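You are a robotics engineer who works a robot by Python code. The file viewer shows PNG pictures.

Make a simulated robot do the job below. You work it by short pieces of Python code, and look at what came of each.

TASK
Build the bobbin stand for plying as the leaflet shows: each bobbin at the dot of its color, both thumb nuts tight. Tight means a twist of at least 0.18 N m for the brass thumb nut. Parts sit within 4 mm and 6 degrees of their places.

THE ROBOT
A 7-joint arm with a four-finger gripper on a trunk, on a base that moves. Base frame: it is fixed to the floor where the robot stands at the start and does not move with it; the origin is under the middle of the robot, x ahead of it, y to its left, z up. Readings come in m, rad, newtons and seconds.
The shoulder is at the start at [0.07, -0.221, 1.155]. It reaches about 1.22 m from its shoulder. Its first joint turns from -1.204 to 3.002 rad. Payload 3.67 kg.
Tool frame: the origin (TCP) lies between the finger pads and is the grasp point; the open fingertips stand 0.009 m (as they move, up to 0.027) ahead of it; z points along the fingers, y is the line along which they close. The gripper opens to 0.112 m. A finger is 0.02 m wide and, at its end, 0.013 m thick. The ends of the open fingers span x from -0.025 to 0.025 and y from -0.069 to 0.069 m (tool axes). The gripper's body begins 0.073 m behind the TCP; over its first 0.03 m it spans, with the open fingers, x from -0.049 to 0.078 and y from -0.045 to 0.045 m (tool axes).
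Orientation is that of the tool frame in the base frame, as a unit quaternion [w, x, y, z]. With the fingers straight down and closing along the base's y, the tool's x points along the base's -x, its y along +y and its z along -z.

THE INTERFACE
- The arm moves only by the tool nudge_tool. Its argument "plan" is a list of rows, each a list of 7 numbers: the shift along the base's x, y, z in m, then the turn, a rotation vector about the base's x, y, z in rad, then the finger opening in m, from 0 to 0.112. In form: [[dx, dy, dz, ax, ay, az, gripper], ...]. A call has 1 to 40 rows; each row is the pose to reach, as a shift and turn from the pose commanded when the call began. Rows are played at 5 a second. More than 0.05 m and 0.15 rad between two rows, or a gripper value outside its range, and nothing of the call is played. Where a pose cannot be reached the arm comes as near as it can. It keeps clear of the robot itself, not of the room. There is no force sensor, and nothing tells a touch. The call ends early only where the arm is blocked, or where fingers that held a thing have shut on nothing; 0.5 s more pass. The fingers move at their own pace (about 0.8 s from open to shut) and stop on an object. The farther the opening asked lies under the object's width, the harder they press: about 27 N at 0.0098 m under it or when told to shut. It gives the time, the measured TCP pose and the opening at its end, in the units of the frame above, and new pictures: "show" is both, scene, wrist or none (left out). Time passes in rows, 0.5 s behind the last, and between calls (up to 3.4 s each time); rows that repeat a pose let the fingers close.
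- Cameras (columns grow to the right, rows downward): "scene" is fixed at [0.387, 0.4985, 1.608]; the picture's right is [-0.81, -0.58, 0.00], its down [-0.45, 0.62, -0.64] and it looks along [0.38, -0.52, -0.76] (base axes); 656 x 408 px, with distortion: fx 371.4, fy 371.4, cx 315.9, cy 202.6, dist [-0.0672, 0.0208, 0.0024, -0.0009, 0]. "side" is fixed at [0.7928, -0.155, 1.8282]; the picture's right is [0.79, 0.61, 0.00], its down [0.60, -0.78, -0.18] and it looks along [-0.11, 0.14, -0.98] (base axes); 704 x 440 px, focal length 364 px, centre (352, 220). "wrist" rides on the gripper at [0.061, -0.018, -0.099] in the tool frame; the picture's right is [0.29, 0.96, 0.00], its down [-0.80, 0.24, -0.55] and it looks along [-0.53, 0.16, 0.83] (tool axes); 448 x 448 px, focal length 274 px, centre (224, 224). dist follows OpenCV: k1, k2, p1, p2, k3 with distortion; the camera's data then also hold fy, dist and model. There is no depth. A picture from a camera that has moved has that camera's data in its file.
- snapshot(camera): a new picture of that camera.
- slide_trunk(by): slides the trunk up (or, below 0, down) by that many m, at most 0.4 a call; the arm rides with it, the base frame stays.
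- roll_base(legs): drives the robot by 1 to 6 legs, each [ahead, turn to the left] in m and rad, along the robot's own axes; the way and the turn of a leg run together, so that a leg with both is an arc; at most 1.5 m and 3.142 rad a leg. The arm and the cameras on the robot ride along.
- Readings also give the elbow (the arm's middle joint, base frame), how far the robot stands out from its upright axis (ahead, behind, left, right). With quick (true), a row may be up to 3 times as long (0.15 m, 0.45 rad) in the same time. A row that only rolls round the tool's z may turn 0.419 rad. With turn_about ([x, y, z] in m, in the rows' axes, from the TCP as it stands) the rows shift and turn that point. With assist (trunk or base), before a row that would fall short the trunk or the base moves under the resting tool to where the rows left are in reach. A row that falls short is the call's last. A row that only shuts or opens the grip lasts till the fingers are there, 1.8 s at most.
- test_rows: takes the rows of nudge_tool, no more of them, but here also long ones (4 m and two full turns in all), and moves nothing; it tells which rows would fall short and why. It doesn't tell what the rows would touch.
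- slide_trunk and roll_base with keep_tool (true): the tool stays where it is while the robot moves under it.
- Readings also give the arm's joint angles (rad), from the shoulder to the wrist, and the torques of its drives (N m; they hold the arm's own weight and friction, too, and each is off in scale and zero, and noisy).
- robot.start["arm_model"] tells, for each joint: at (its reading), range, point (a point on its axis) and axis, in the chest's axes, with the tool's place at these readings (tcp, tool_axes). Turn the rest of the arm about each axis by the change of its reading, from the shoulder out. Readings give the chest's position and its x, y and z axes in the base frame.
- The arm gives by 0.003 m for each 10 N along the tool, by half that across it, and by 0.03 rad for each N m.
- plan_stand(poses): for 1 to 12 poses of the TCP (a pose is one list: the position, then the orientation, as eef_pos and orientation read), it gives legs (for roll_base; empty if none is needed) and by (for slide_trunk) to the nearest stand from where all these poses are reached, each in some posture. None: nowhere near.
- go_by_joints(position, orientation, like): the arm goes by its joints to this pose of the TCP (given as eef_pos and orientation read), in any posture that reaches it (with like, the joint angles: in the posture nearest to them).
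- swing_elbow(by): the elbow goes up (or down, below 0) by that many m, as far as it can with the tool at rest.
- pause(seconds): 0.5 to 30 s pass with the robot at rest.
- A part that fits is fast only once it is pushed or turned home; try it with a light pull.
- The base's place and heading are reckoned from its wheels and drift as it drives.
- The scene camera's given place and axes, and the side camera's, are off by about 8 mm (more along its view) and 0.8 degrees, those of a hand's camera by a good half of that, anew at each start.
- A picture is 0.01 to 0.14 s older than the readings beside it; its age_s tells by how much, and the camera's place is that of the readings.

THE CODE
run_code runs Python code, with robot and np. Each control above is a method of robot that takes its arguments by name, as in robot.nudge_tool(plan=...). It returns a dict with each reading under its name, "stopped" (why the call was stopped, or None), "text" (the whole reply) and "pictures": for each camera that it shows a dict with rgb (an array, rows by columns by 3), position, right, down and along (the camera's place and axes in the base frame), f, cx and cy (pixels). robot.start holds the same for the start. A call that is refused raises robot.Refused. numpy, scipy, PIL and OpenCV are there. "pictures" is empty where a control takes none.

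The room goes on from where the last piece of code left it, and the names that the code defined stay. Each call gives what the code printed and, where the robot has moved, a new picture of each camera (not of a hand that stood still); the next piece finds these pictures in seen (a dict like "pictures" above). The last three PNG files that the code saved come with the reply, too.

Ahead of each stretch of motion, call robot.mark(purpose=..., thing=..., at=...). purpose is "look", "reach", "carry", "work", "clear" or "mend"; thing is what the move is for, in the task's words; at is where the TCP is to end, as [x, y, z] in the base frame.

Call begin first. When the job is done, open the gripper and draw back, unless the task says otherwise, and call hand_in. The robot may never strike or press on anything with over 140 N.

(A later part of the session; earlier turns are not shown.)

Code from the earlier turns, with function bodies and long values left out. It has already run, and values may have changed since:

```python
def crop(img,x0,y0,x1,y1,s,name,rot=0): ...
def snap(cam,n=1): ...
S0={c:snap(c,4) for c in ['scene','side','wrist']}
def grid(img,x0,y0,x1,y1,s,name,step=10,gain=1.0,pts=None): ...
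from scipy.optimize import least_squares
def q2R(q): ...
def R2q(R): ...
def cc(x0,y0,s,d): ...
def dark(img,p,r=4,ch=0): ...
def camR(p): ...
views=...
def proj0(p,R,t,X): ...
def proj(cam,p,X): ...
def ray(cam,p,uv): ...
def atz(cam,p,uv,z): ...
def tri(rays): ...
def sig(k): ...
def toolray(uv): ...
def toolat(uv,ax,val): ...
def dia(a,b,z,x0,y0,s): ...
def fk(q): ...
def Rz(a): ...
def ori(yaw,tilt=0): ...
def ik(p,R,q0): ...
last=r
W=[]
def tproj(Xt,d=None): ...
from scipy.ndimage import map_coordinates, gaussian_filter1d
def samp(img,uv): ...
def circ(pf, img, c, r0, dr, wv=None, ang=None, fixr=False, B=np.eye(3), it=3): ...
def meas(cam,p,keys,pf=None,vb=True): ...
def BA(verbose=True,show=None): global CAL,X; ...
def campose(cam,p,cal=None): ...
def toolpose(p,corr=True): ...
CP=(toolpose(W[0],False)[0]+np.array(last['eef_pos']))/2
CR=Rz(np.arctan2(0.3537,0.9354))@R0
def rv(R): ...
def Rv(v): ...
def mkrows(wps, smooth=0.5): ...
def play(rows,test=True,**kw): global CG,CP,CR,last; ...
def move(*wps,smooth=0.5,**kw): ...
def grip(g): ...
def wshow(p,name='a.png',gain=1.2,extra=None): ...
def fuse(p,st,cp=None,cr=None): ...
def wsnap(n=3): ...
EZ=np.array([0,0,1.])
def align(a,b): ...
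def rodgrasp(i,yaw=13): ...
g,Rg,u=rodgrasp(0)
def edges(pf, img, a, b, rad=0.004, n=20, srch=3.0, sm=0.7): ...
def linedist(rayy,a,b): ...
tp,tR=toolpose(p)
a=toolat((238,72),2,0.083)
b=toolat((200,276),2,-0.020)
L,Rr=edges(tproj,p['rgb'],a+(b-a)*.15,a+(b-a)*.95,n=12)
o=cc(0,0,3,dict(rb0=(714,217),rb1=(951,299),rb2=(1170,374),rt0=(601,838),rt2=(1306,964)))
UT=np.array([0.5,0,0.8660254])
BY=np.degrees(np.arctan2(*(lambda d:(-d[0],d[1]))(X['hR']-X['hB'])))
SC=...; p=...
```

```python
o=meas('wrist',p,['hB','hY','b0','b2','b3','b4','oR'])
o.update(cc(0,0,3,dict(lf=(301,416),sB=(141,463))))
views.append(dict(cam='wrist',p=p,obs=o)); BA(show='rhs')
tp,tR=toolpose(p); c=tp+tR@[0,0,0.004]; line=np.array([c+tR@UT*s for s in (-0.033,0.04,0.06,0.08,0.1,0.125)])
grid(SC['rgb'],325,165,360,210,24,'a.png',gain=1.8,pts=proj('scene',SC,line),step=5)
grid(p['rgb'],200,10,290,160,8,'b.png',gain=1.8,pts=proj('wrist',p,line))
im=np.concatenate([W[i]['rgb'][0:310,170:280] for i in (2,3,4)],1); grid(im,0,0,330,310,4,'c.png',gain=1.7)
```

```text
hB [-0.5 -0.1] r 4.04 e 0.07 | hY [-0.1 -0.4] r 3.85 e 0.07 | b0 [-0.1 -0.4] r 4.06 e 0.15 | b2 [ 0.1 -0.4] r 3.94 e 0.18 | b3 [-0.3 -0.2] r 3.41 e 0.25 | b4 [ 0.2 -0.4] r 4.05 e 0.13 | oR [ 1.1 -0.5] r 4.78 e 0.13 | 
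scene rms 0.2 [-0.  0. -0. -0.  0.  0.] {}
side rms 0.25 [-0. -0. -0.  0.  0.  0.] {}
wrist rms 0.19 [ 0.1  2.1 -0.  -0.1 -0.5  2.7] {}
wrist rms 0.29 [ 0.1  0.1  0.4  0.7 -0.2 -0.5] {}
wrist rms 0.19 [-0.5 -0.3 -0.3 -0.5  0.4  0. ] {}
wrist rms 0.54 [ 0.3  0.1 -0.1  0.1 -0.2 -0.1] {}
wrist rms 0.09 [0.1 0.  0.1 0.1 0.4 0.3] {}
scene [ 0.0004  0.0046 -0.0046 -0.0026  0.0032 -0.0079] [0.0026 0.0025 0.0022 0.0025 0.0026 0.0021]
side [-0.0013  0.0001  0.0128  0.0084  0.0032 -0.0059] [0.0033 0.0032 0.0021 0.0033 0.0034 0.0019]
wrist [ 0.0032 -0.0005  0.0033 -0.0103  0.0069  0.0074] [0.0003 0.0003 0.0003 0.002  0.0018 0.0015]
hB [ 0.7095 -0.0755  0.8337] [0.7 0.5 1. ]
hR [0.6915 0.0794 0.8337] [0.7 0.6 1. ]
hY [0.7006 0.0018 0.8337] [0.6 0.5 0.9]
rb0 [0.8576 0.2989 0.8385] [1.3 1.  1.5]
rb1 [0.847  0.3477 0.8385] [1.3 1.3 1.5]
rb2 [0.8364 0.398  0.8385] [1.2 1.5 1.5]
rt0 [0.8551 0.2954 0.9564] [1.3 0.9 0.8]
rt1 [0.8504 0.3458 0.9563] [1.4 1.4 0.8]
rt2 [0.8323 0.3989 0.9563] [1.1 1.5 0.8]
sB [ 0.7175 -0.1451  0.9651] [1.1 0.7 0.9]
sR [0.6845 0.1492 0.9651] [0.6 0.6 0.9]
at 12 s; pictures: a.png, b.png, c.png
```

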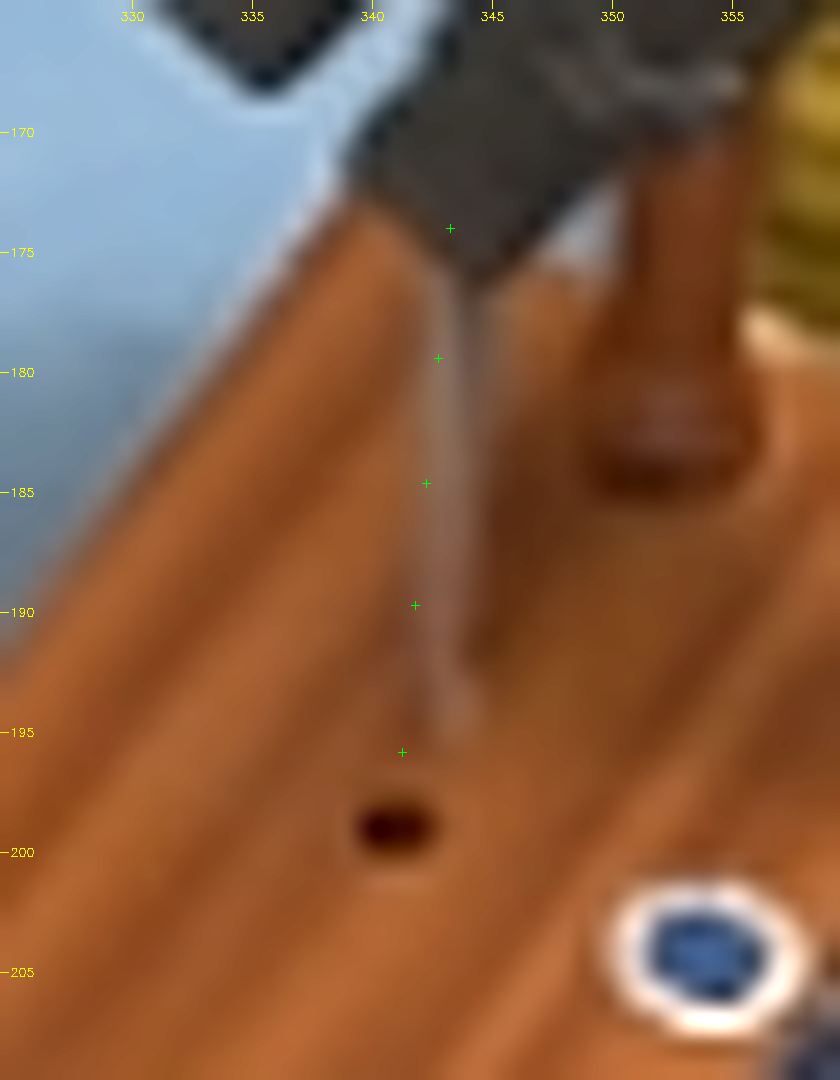

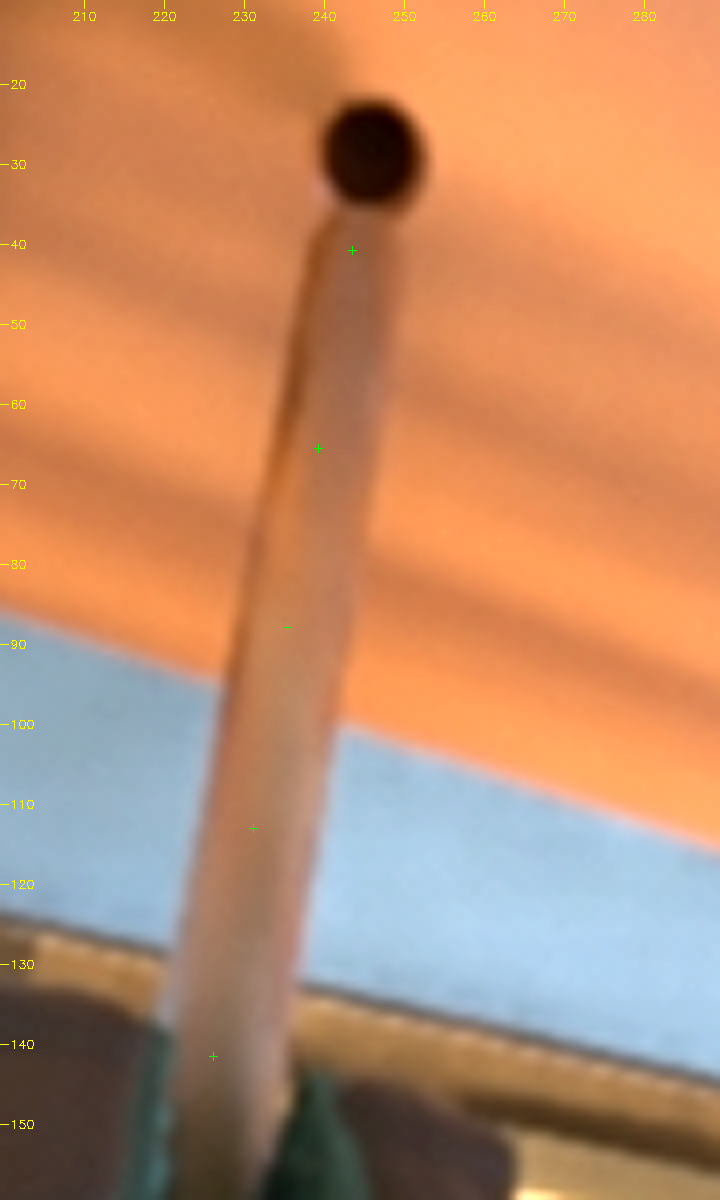

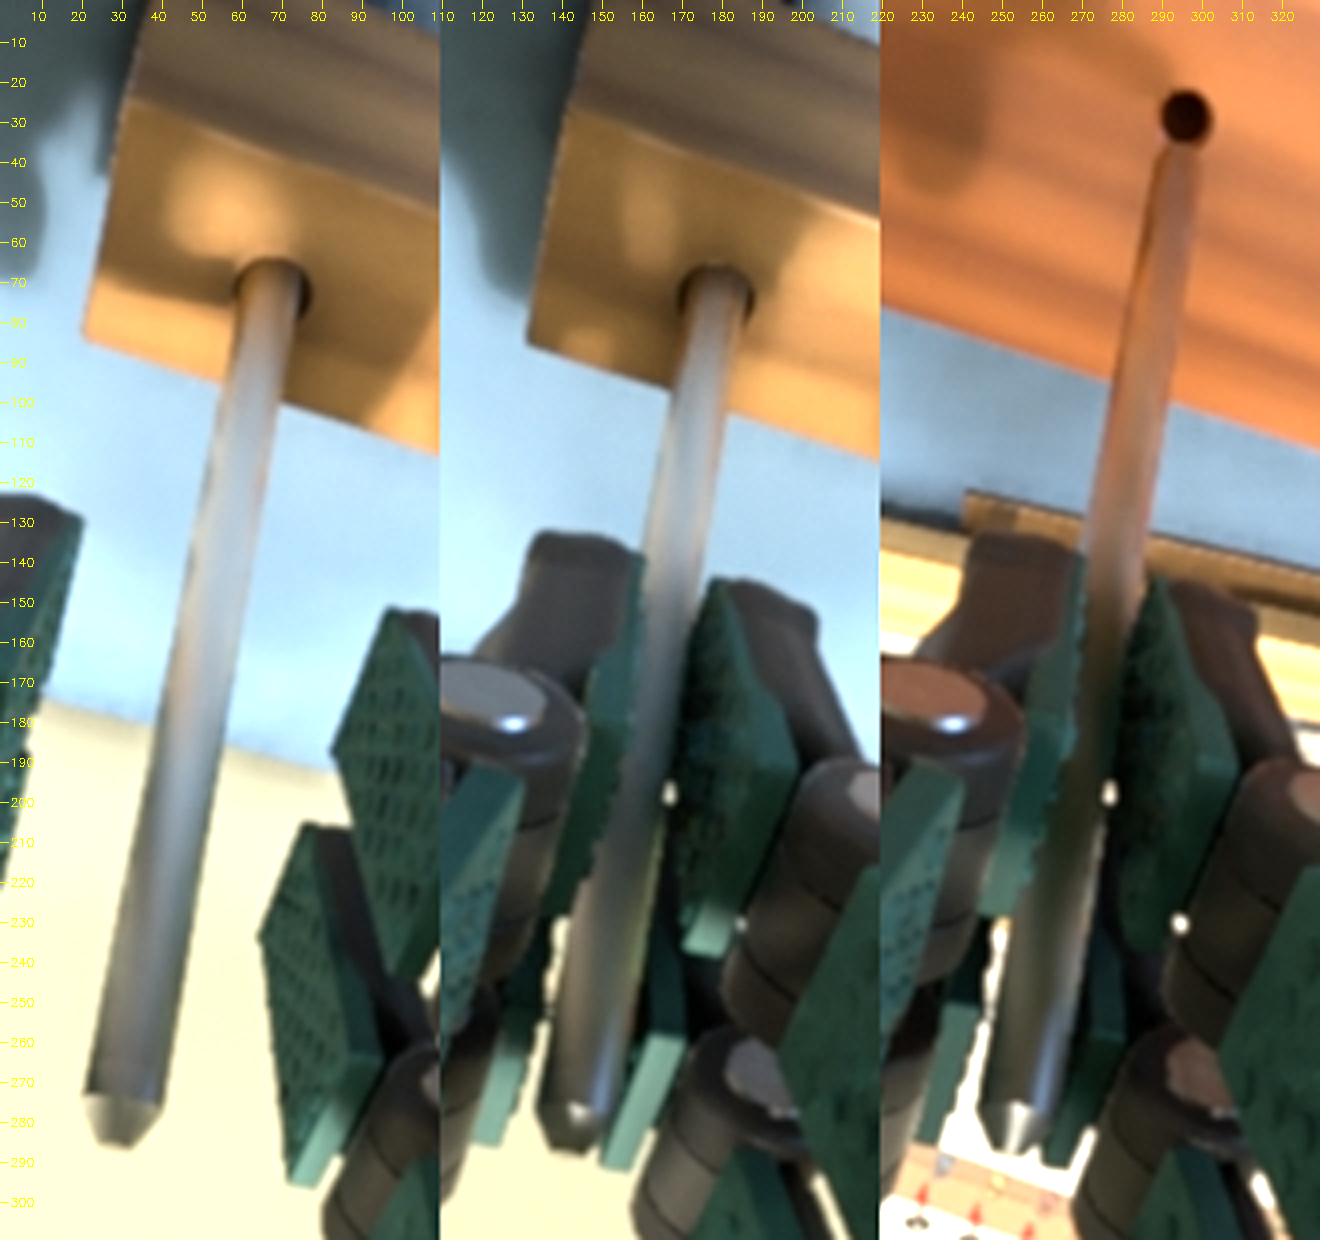

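```python
SC=snap('scene',16)
A=SC['rgb'].astype(float); Bg=S0['scene']['rgb'].astype(float)
ratio=np.log((A+3)/(Bg+3))
vis=np.clip(128+150*(ratio-np.median(ratio[185:200,332:339],axis=(0,1))),0,255).astype(np.uint8)
grid(vis,325,165,360,210,24,'a.png',pts=proj('scene',SC,line),step=5)
np.set_printoptions(precision=2)
print(np.arange(338,348))
for y in range(178,198): print(y,(ratio[y,338:348,2]*100).round().astype(int),(ratio[y,338:348,0]*100).round().astype(int))
np.set_printoptions(precision=4)
print(proj('scene',SC,line),proj('scene',SC,X['hB']),views[0]['obs']['hB'],line,X['hB'])
t2,R2=toolpose(W[2])
for k in ('rb0','rt0'):
    v=(X[k]-t2)@R2-[0,0,.004]; print(k,v@UT,v@np.array([.866,0,-.5]),v[1])
```

```text
[338 339 340 341 342 343 344 345 346 347]
178 [-46 -45 -41 -32  24  69  30  26  15   0] [-41 -37 -36 -39 -30 -21 -51 -39 -21 -12]
179 [-50 -49 -46 -33   0  43  27  35  16 -11] [-43 -42 -42 -44 -44 -34 -54 -38 -23 -18]
180 [-46 -49 -44 -34  -5  20   5  22  16   0] [-44 -45 -44 -48 -50 -48 -63 -44 -26 -20]
181 [-53 -48 -36 -32 -11   6  -6  -3  -3   0] [-46 -46 -44 -49 -53 -56 -68 -55 -37 -27]
182 [-51 -51 -45 -28  -5  10  -4 -28 -54 -69] [-45 -47 -47 -49 -54 -56 -67 -66 -60 -53]
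183 [-54 -49 -47 -41 -14   6 -15 -42 -69 -84] [-47 -45 -49 -53 -58 -58 -70 -71 -70 -64]
184 [-55 -48 -44 -38 -14  11  -2 -33 -75 -85] [-47 -47 -49 -53 -58 -57 -62 -69 -72 -69]
185 [-54 -54 -50 -39 -12   9  11 -36 -79 -86] [-49 -49 -50 -55 -58 -57 -57 -71 -76 -73]
186 [-56 -55 -53 -43 -17  21  20 -58 -87 -82] [-49 -51 -52 -57 -59 -51 -52 -75 -78 -73]
187 [-59 -58 -52 -41  -5  30   6 -66 -86 -89] [-51 -51 -53 -58 -55 -46 -55 -77 -78 -75]
188 [-56 -58 -52 -37   6  26  -6 -69 -92 -93] [-50 -52 -53 -56 -52 -46 -56 -75 -78 -75]
189 [-60 -62 -57 -41   8  15 -18 -72 -89 -78] [-51 -52 -54 -59 -51 -48 -59 -75 -75 -72]
190 [-58 -55 -54 -41  -3   7 -22 -81 -89 -80] [-50 -51 -55 -59 -52 -47 -60 -77 -75 -72]
191 [ -52  -59  -52  -46  -19    5  -48 -102  -93  -75] [-49 -51 -54 -60 -58 -49 -69 -80 -74 -71]
192 [-61 -55 -55 -47 -22   5 -48 -86 -88 -84] [-51 -50 -53 -58 -58 -49 -68 -75 -73 -71]
193 [-55 -55 -54 -53 -32   3 -11 -69 -77 -74] [-50 -50 -54 -58 -60 -48 -54 -69 -70 -68]
194 [-57 -52 -49 -49 -44   3  -3 -58 -74 -74] [-49 -50 -51 -57 -62 -47 -48 -65 -67 -65]
195 [-49 -55 -54 -57 -52 -11 -21 -59 -71 -69] [-48 -50 -51 -55 -60 -49 -51 -60 -62 -60]
196 [-53 -52 -54 -55 -54 -43 -47 -63 -67 -65] [-49 -48 -49 -51 -54 -53 -54 -58 -59 -58]
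197 [-58 -61 -61 -60 -54 -52 -60 -59 -57 -61] [-48 -49 -48 -48 -50 -50 -54 -53 -52 -53]
[[345.1361 152.7567]
 [343.2294 174.0096]
 [342.7429 179.4087]
 [342.2708 184.6407]
 [341.8123 189.7127]
 [341.2576 195.8382]] [[340.9508 199.037 ]] [340.9551 198.9633] [[ 0.7096 -0.0753  1.0049]
 [ 0.7096 -0.0755  0.9319]
 [ 0.7096 -0.0756  0.9119]
 [ 0.7096 -0.0756  0.8919]
 [ 0.7096 -0.0757  0.8719]
 [ 0.7096 -0.0757  0.8469]] [ 0.7095 -0.0755  0.8337]
rb0 0.0874829111197673 0.003762094722642162 -0.0010709586868491202
rt0 -0.030455920416581506 0.0036097726159199373 -0.0014981483918510027
at 12 s; pictures: a.png
```

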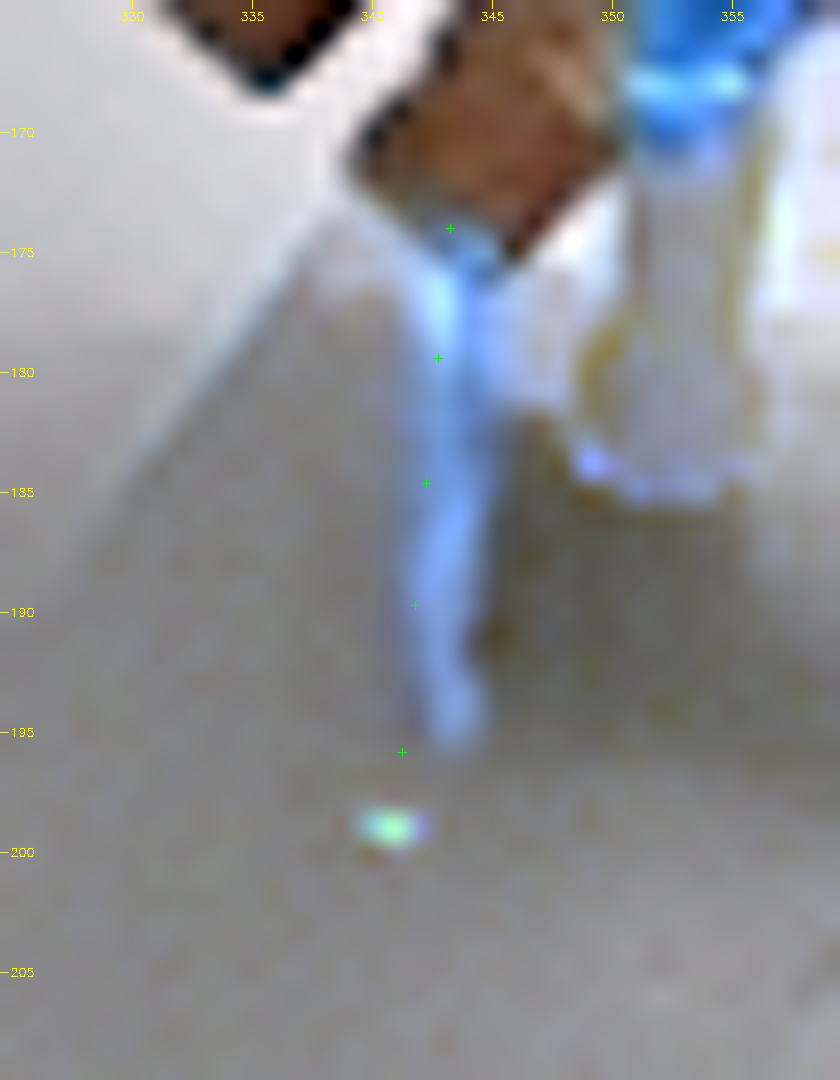

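```python
BN=Rz(np.radians(BY))@[1,0,0]; BT=Rz(np.radians(BY))@[0,1,0]
move((CP+0.0033*BN+[0,0.0001,-0.010],CR,0,0.04),(CP+0.0033*BN+[0,0.0001,-0.020],CR,0,0.03),smooth=0.3)
p=wsnap(); SC=snap('scene',8)
grid(p['rgb'],200,0,290,110,9,'b.png',gain=1.8,pts=proj('wrist',p,X['hB']))
grid(SC['rgb'],325,165,360,210,20,'a.png',gain=1.8,pts=proj('scene',SC,X['hB']+np.outer([0,.02,.04,.06],EZ)),step=5)
```

```text
t 13.7 n 5 cmd [ 0.7111 -0.0753  0.9555] err mm [0.2 1.8 1. ] mrad [-2. -1.  1.] w 0.0079 chest z 1.156
  q [2.573, -0.234, -0.311, 2.321, -0.871, 0.344, 1.103] tau [23.82, 4.16, -5.02, -10.83, 0.27, 0.41, 0.2]
W 5 cam-based err mm [-0.3  0.8  0.7] mrad [-2.6  0.4  2.2]
at 14 s; pictures: scene, wrist, side, b.png, a.png
```

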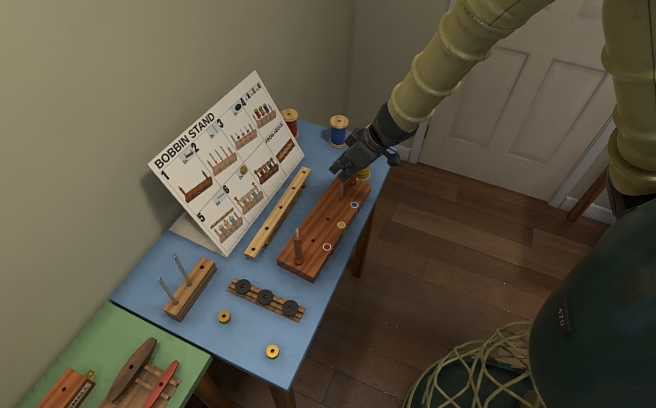

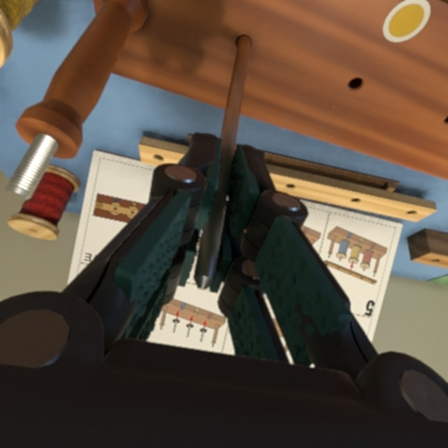

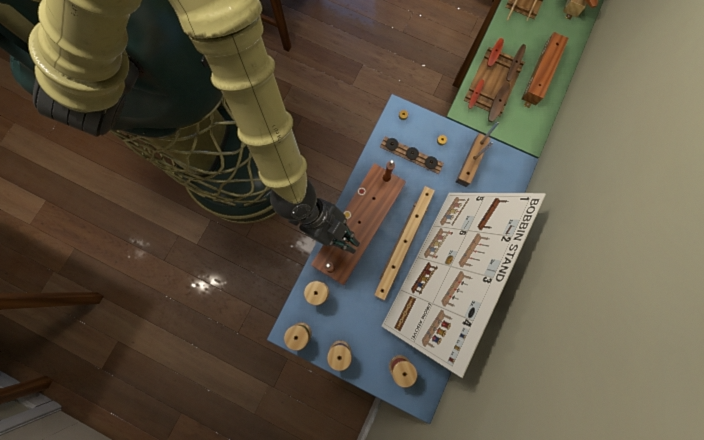

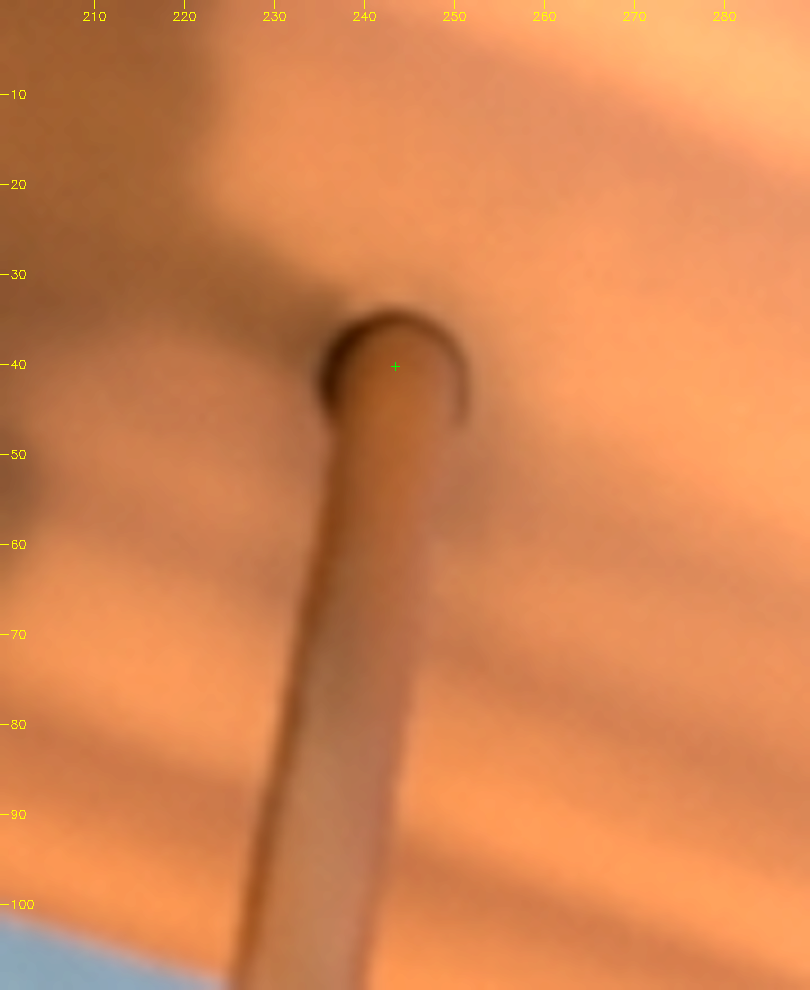

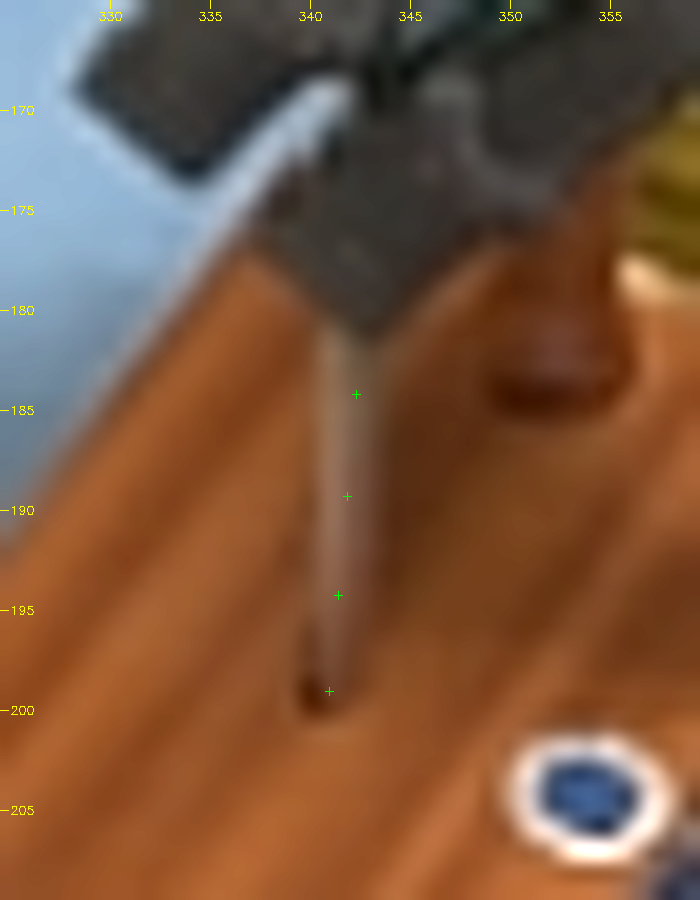

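```python
def jac(q):
    q=np.array(q,float); p0,R_,_=fk(q); J=np.zeros((6,7))
    for i in range(7):
        d=q.copy(); d[i]+=1e-5; p1,R1,_=fk(d); J[:3,i]=(p1-p0)/1e-5; J[3:,i]=rv(R1@R_.T)/1e-5
    C=np.array(last['chest axes']).T; return np.vstack([C@J[:3],C@J[3:]])
def force(ref):
    J=jac(last['joint angles']); dt=np.array(last['joint torques'])-np.array(ref['joint torques']); w=1/np.array([.4,.4,.3,.3,.15,.15,.1])
    return -np.linalg.lstsq(J[:3].T*w[:,None],dt*w,rcond=None)[0]
ref=last
robot.mark(purpose='work',thing='first steel rod',at=(CP-[0,0,0.028]).tolist())
move((CP-[0,0,0.018],CR,0,0.03),smooth=0.3); print('F',force(ref))
p=wsnap(2); wshow(p)
```

```text
t 15.1 n 5 cmd [ 0.7111 -0.0753  0.9375] err mm [-0.1  0.  -0.3] mrad [-0. -1.  1.] w 0.0079 chest z 1.1558
  q [2.534, -0.229, -0.309, 2.323, -0.778, 0.367, 1.018] tau [25.08, 4.67, -4.75, -9.26, 0.33, 0.29, 0.28]
F [ 3.9338  0.0004 -3.3014]
W 6 cam-based err mm [-0.2  1.   0.9] mrad [-3.1  0.1  4.4]
at 15 s; pictures: scene, wrist, side, a.png
```

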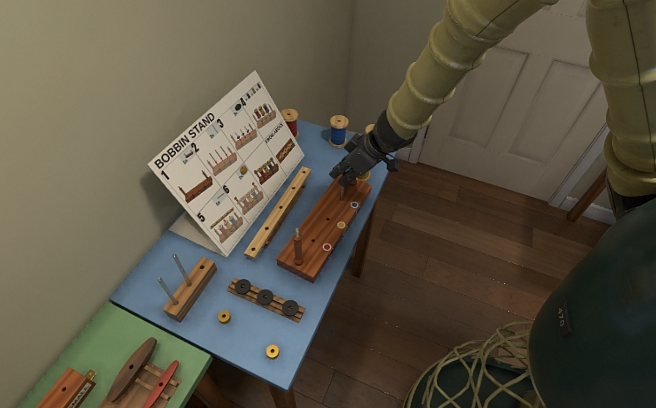

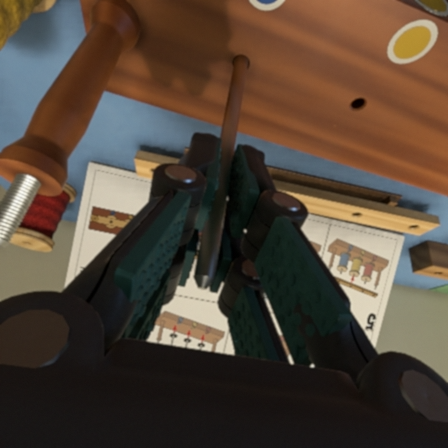

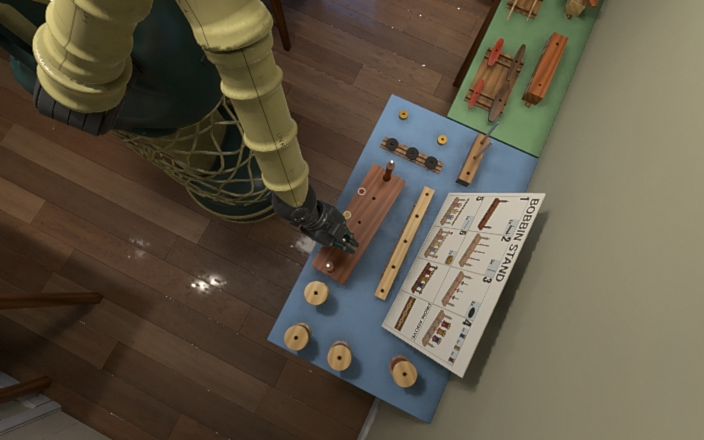

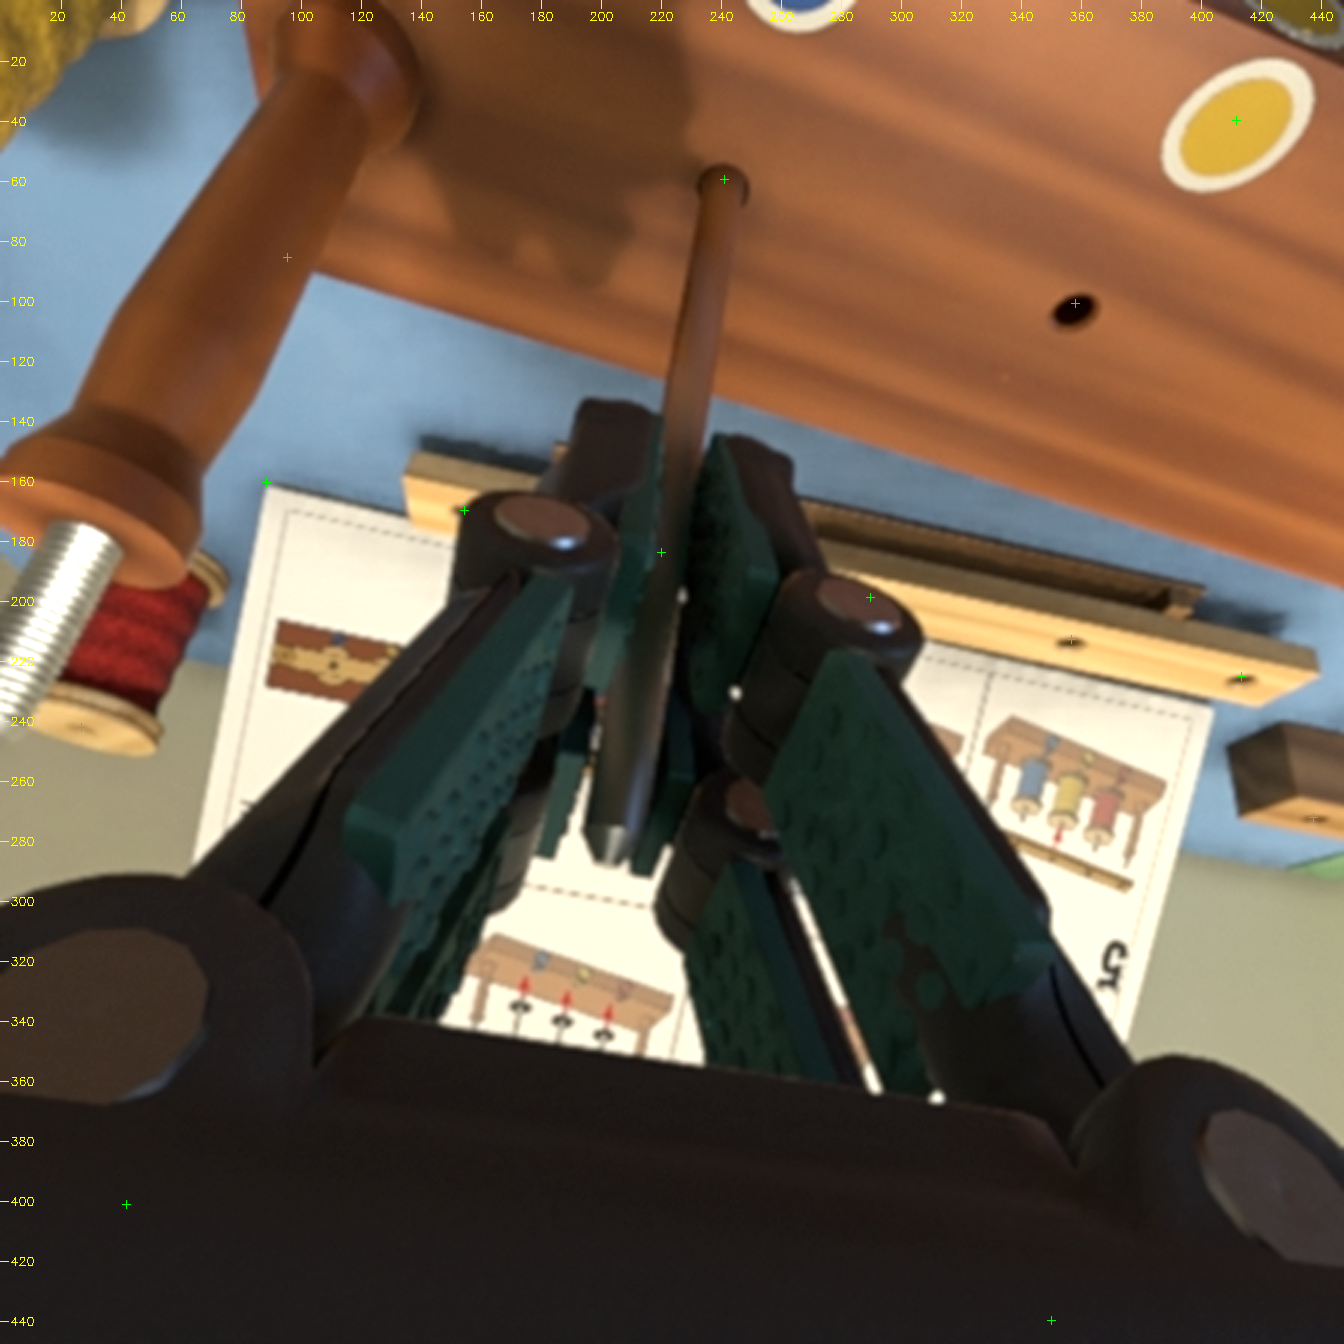

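```python
ref=last
move((CP-[0,0,0.010],CR,0,0.02),smooth=0.3); print('F',force(ref))
p=wsnap(2)
im=np.concatenate([W[i]['rgb'][0:310,170:280] for i in (-2,-1)],1); grid(im,0,0,220,310,4,'c.png',gain=1.7)
```

```text
t 16.0 n 4 cmd [ 0.7111 -0.0753  0.9275] err mm [-0.8 -0.4  2.9] mrad [-1. -1.  3.] w 0.0079 chest z 1.156
  q [2.513, -0.237, -0.316, 2.32, -0.763, 0.387, 1.009] tau [21.96, 4.71, -4.26, -6.87, 0.21, 0.07, 0.22]
F [1.6221 0.5655 4.2537]
W 7 cam-based err mm [0.3 0.  3.1] mrad [-1.9 -2.7  4.1]
at 16 s; pictures: scene, wrist, side, c.png
```

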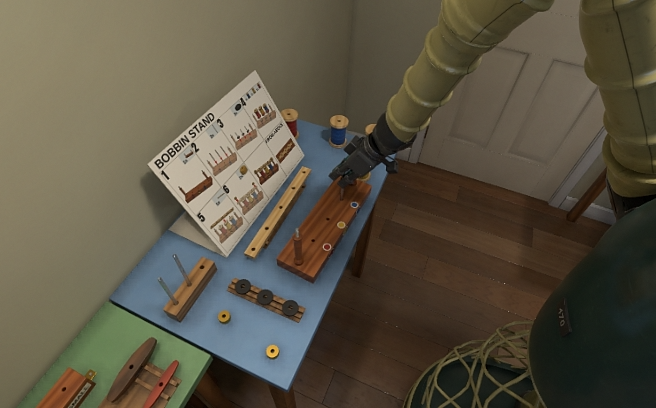

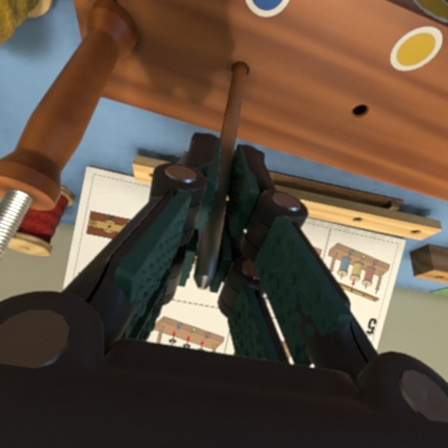

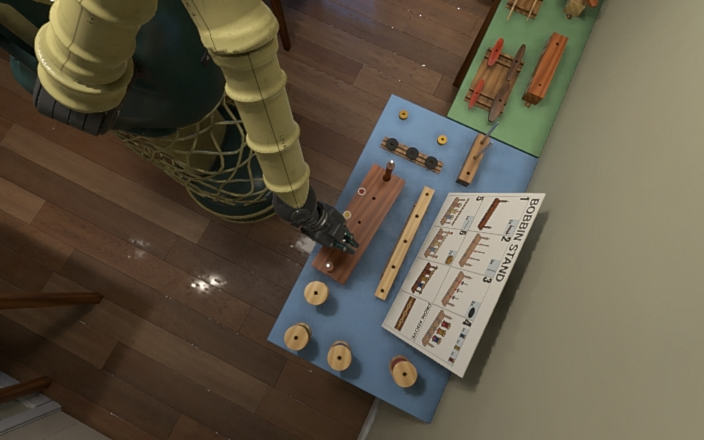

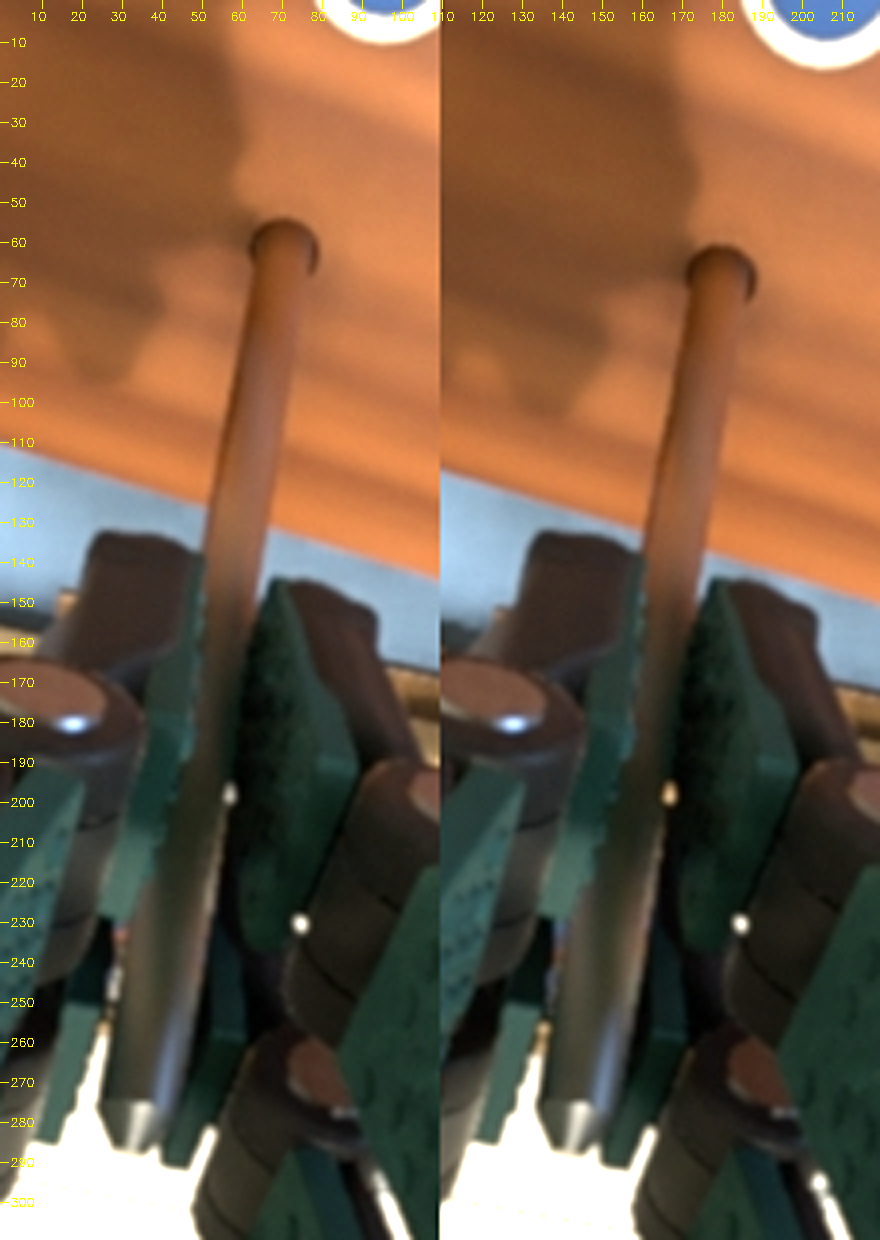

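```python
def pnp(p,keys,extra=None,vb=False):
    for it in range(2):
        o=meas('wrist',p,keys,vb=vb and it==1); o.update(extra or {})
        def f(d):
            p['dv']=d; return np.concatenate([(proj('wrist',p,np.array([X[k] for k in o]))-np.array(list(o.values()))).ravel()/0.25,d/np.array([.003]*3+[.003]*3)])
        s=least_squares(f,np.zeros(6),x_scale=.001,loss='soft_l1',f_scale=2); p['dv']=s.x
    t,R=toolpose(p); print('pnp',t,'vs cmd',((t-p['CP'])*1000).round(1),(rv(R@p['CR'].T)*1000).round(1),'rms',(np.sqrt((s.fun[:-6]**2).mean())*.25).round(2)); return t,R,o
move((CP-[0,0,0.007],CR,0,0.02),smooth=0.3); print('F',force(ref))
p=wsnap(2)
for i in (-3,-2,-1): pnp(W[i],['hY','dY','b3','b4'])
im=np.concatenate([W[i]['rgb'][0:310,170:280] for i in (-2,-1)],1); grid(im,0,0,220,310,4,'c.png',gain=1.7)
```

```text
t 17.0 n 4 cmd [ 0.7111 -0.0753  0.9205] err mm [-1.2 -0.2  5.9] mrad [-1. -3.  3.] w 0.0079 chest z 1.1548
  q [2.512, -0.213, -0.302, 2.32, -0.703, 0.375, 0.939] tau [18.86, 4.51, -1.6, -2.72, 0.12, -0.38, 0.16]
F [ 7.4823 -1.1222  7.6704]
W 8 cam-based err mm [ 0.4 -0.2  6.1] mrad [-3.2 -1.5  3.4]
pnp [ 0.71   -0.0755  0.9367] vs cmd [-1.1 -0.2 -0.8] [-1.6 -1.   1.2] rms 0.24
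pnp [ 0.7107 -0.0756  0.93  ] vs cmd [-0.5 -0.3  2.5] [-1.5 -1.9  2. ] rms 0.23
pnp [ 0.7104 -0.0755  0.9256] vs cmd [-0.8 -0.2  5.1] [-0.4 -3.7  1. ] rms 0.3
at 17 s; pictures: scene, wrist, side, c.png
```

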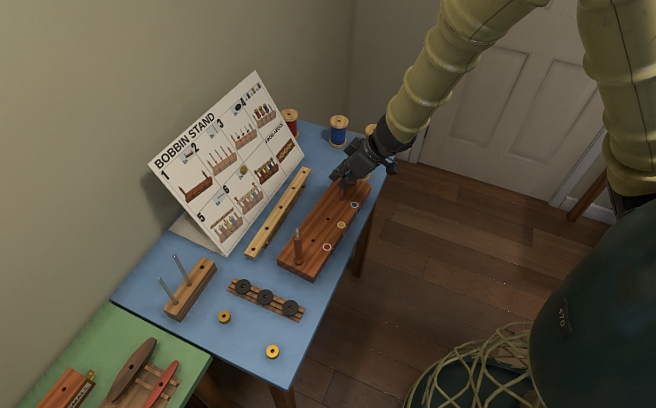

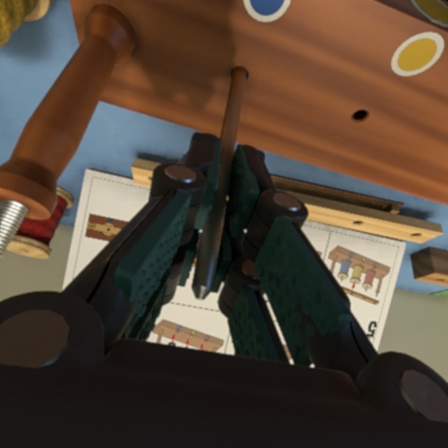

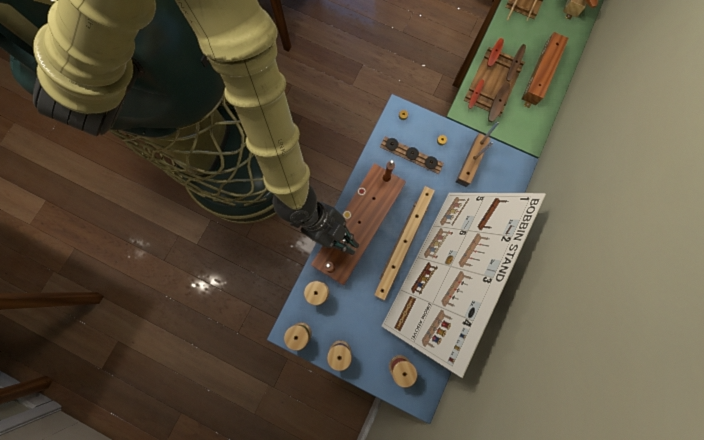

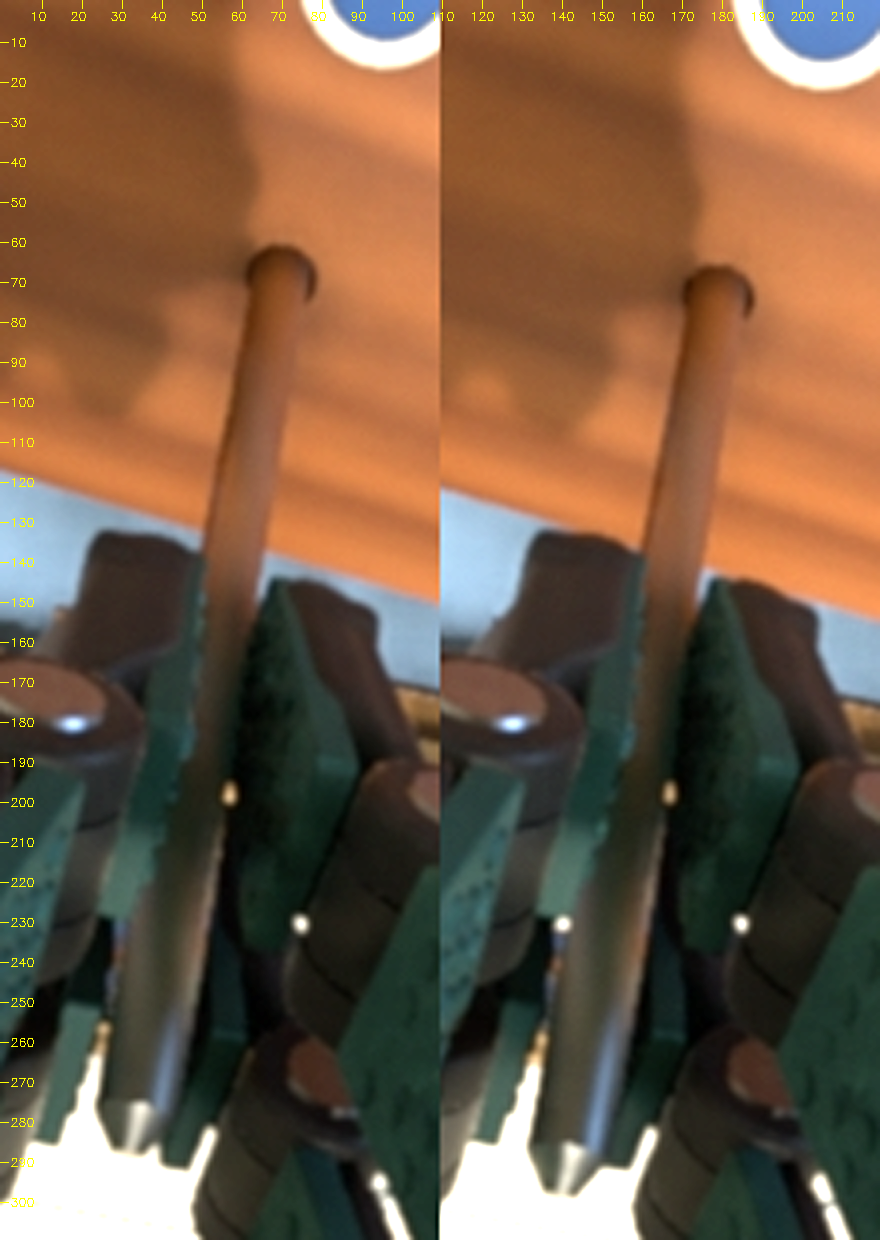

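```python
move((CP+[0,0,0.009],CR,0,0.02),smooth=0.3); print('F',force(ref))
p=wsnap(2)
pnp(p,['hY','dY','b3','b4'])
im=np.concatenate([W[i]['rgb'][0:310,170:280] for i in (-3,-2,-1)],1); grid(im,0,0,330,310,4,'c.png',gain=1.7)
grid(S0['wrist']['rgb'][::-1,::-1],448-330,448-350,448-185,448-270,9,'a.png',gain=1.0)
grid(W[0]['rgb'][::-1,::-1],448-245,448-350,448-55,448-210,7,'b.png',gain=1.0)
```

```text
t 18.3 n 4 cmd [ 0.7111 -0.0753  0.9295] err mm [-0.9 -1.  -0.5] mrad [-5. -2.  2.] w 0.0079 chest z 1.1549
  q [2.522, -0.206, -0.297, 2.32, -0.709, 0.363, 0.939] tau [25.72, 3.08, -4.86, -8.27, 0.32, 0.23, 0.16]
F [ 2.7397 -0.0759 -2.662 ]
W 9 cam-based err mm [-0.  -0.2 -1.3] mrad [-2.6  1.5  2.6]
pnp [ 0.7109 -0.0755  0.9287] vs cmd [-0.3 -0.2 -0.8] [-2.5 -1.2  1.9] rms 0.15
at 18 s; pictures: scene, wrist, side, c.png, a.png, b.png
```

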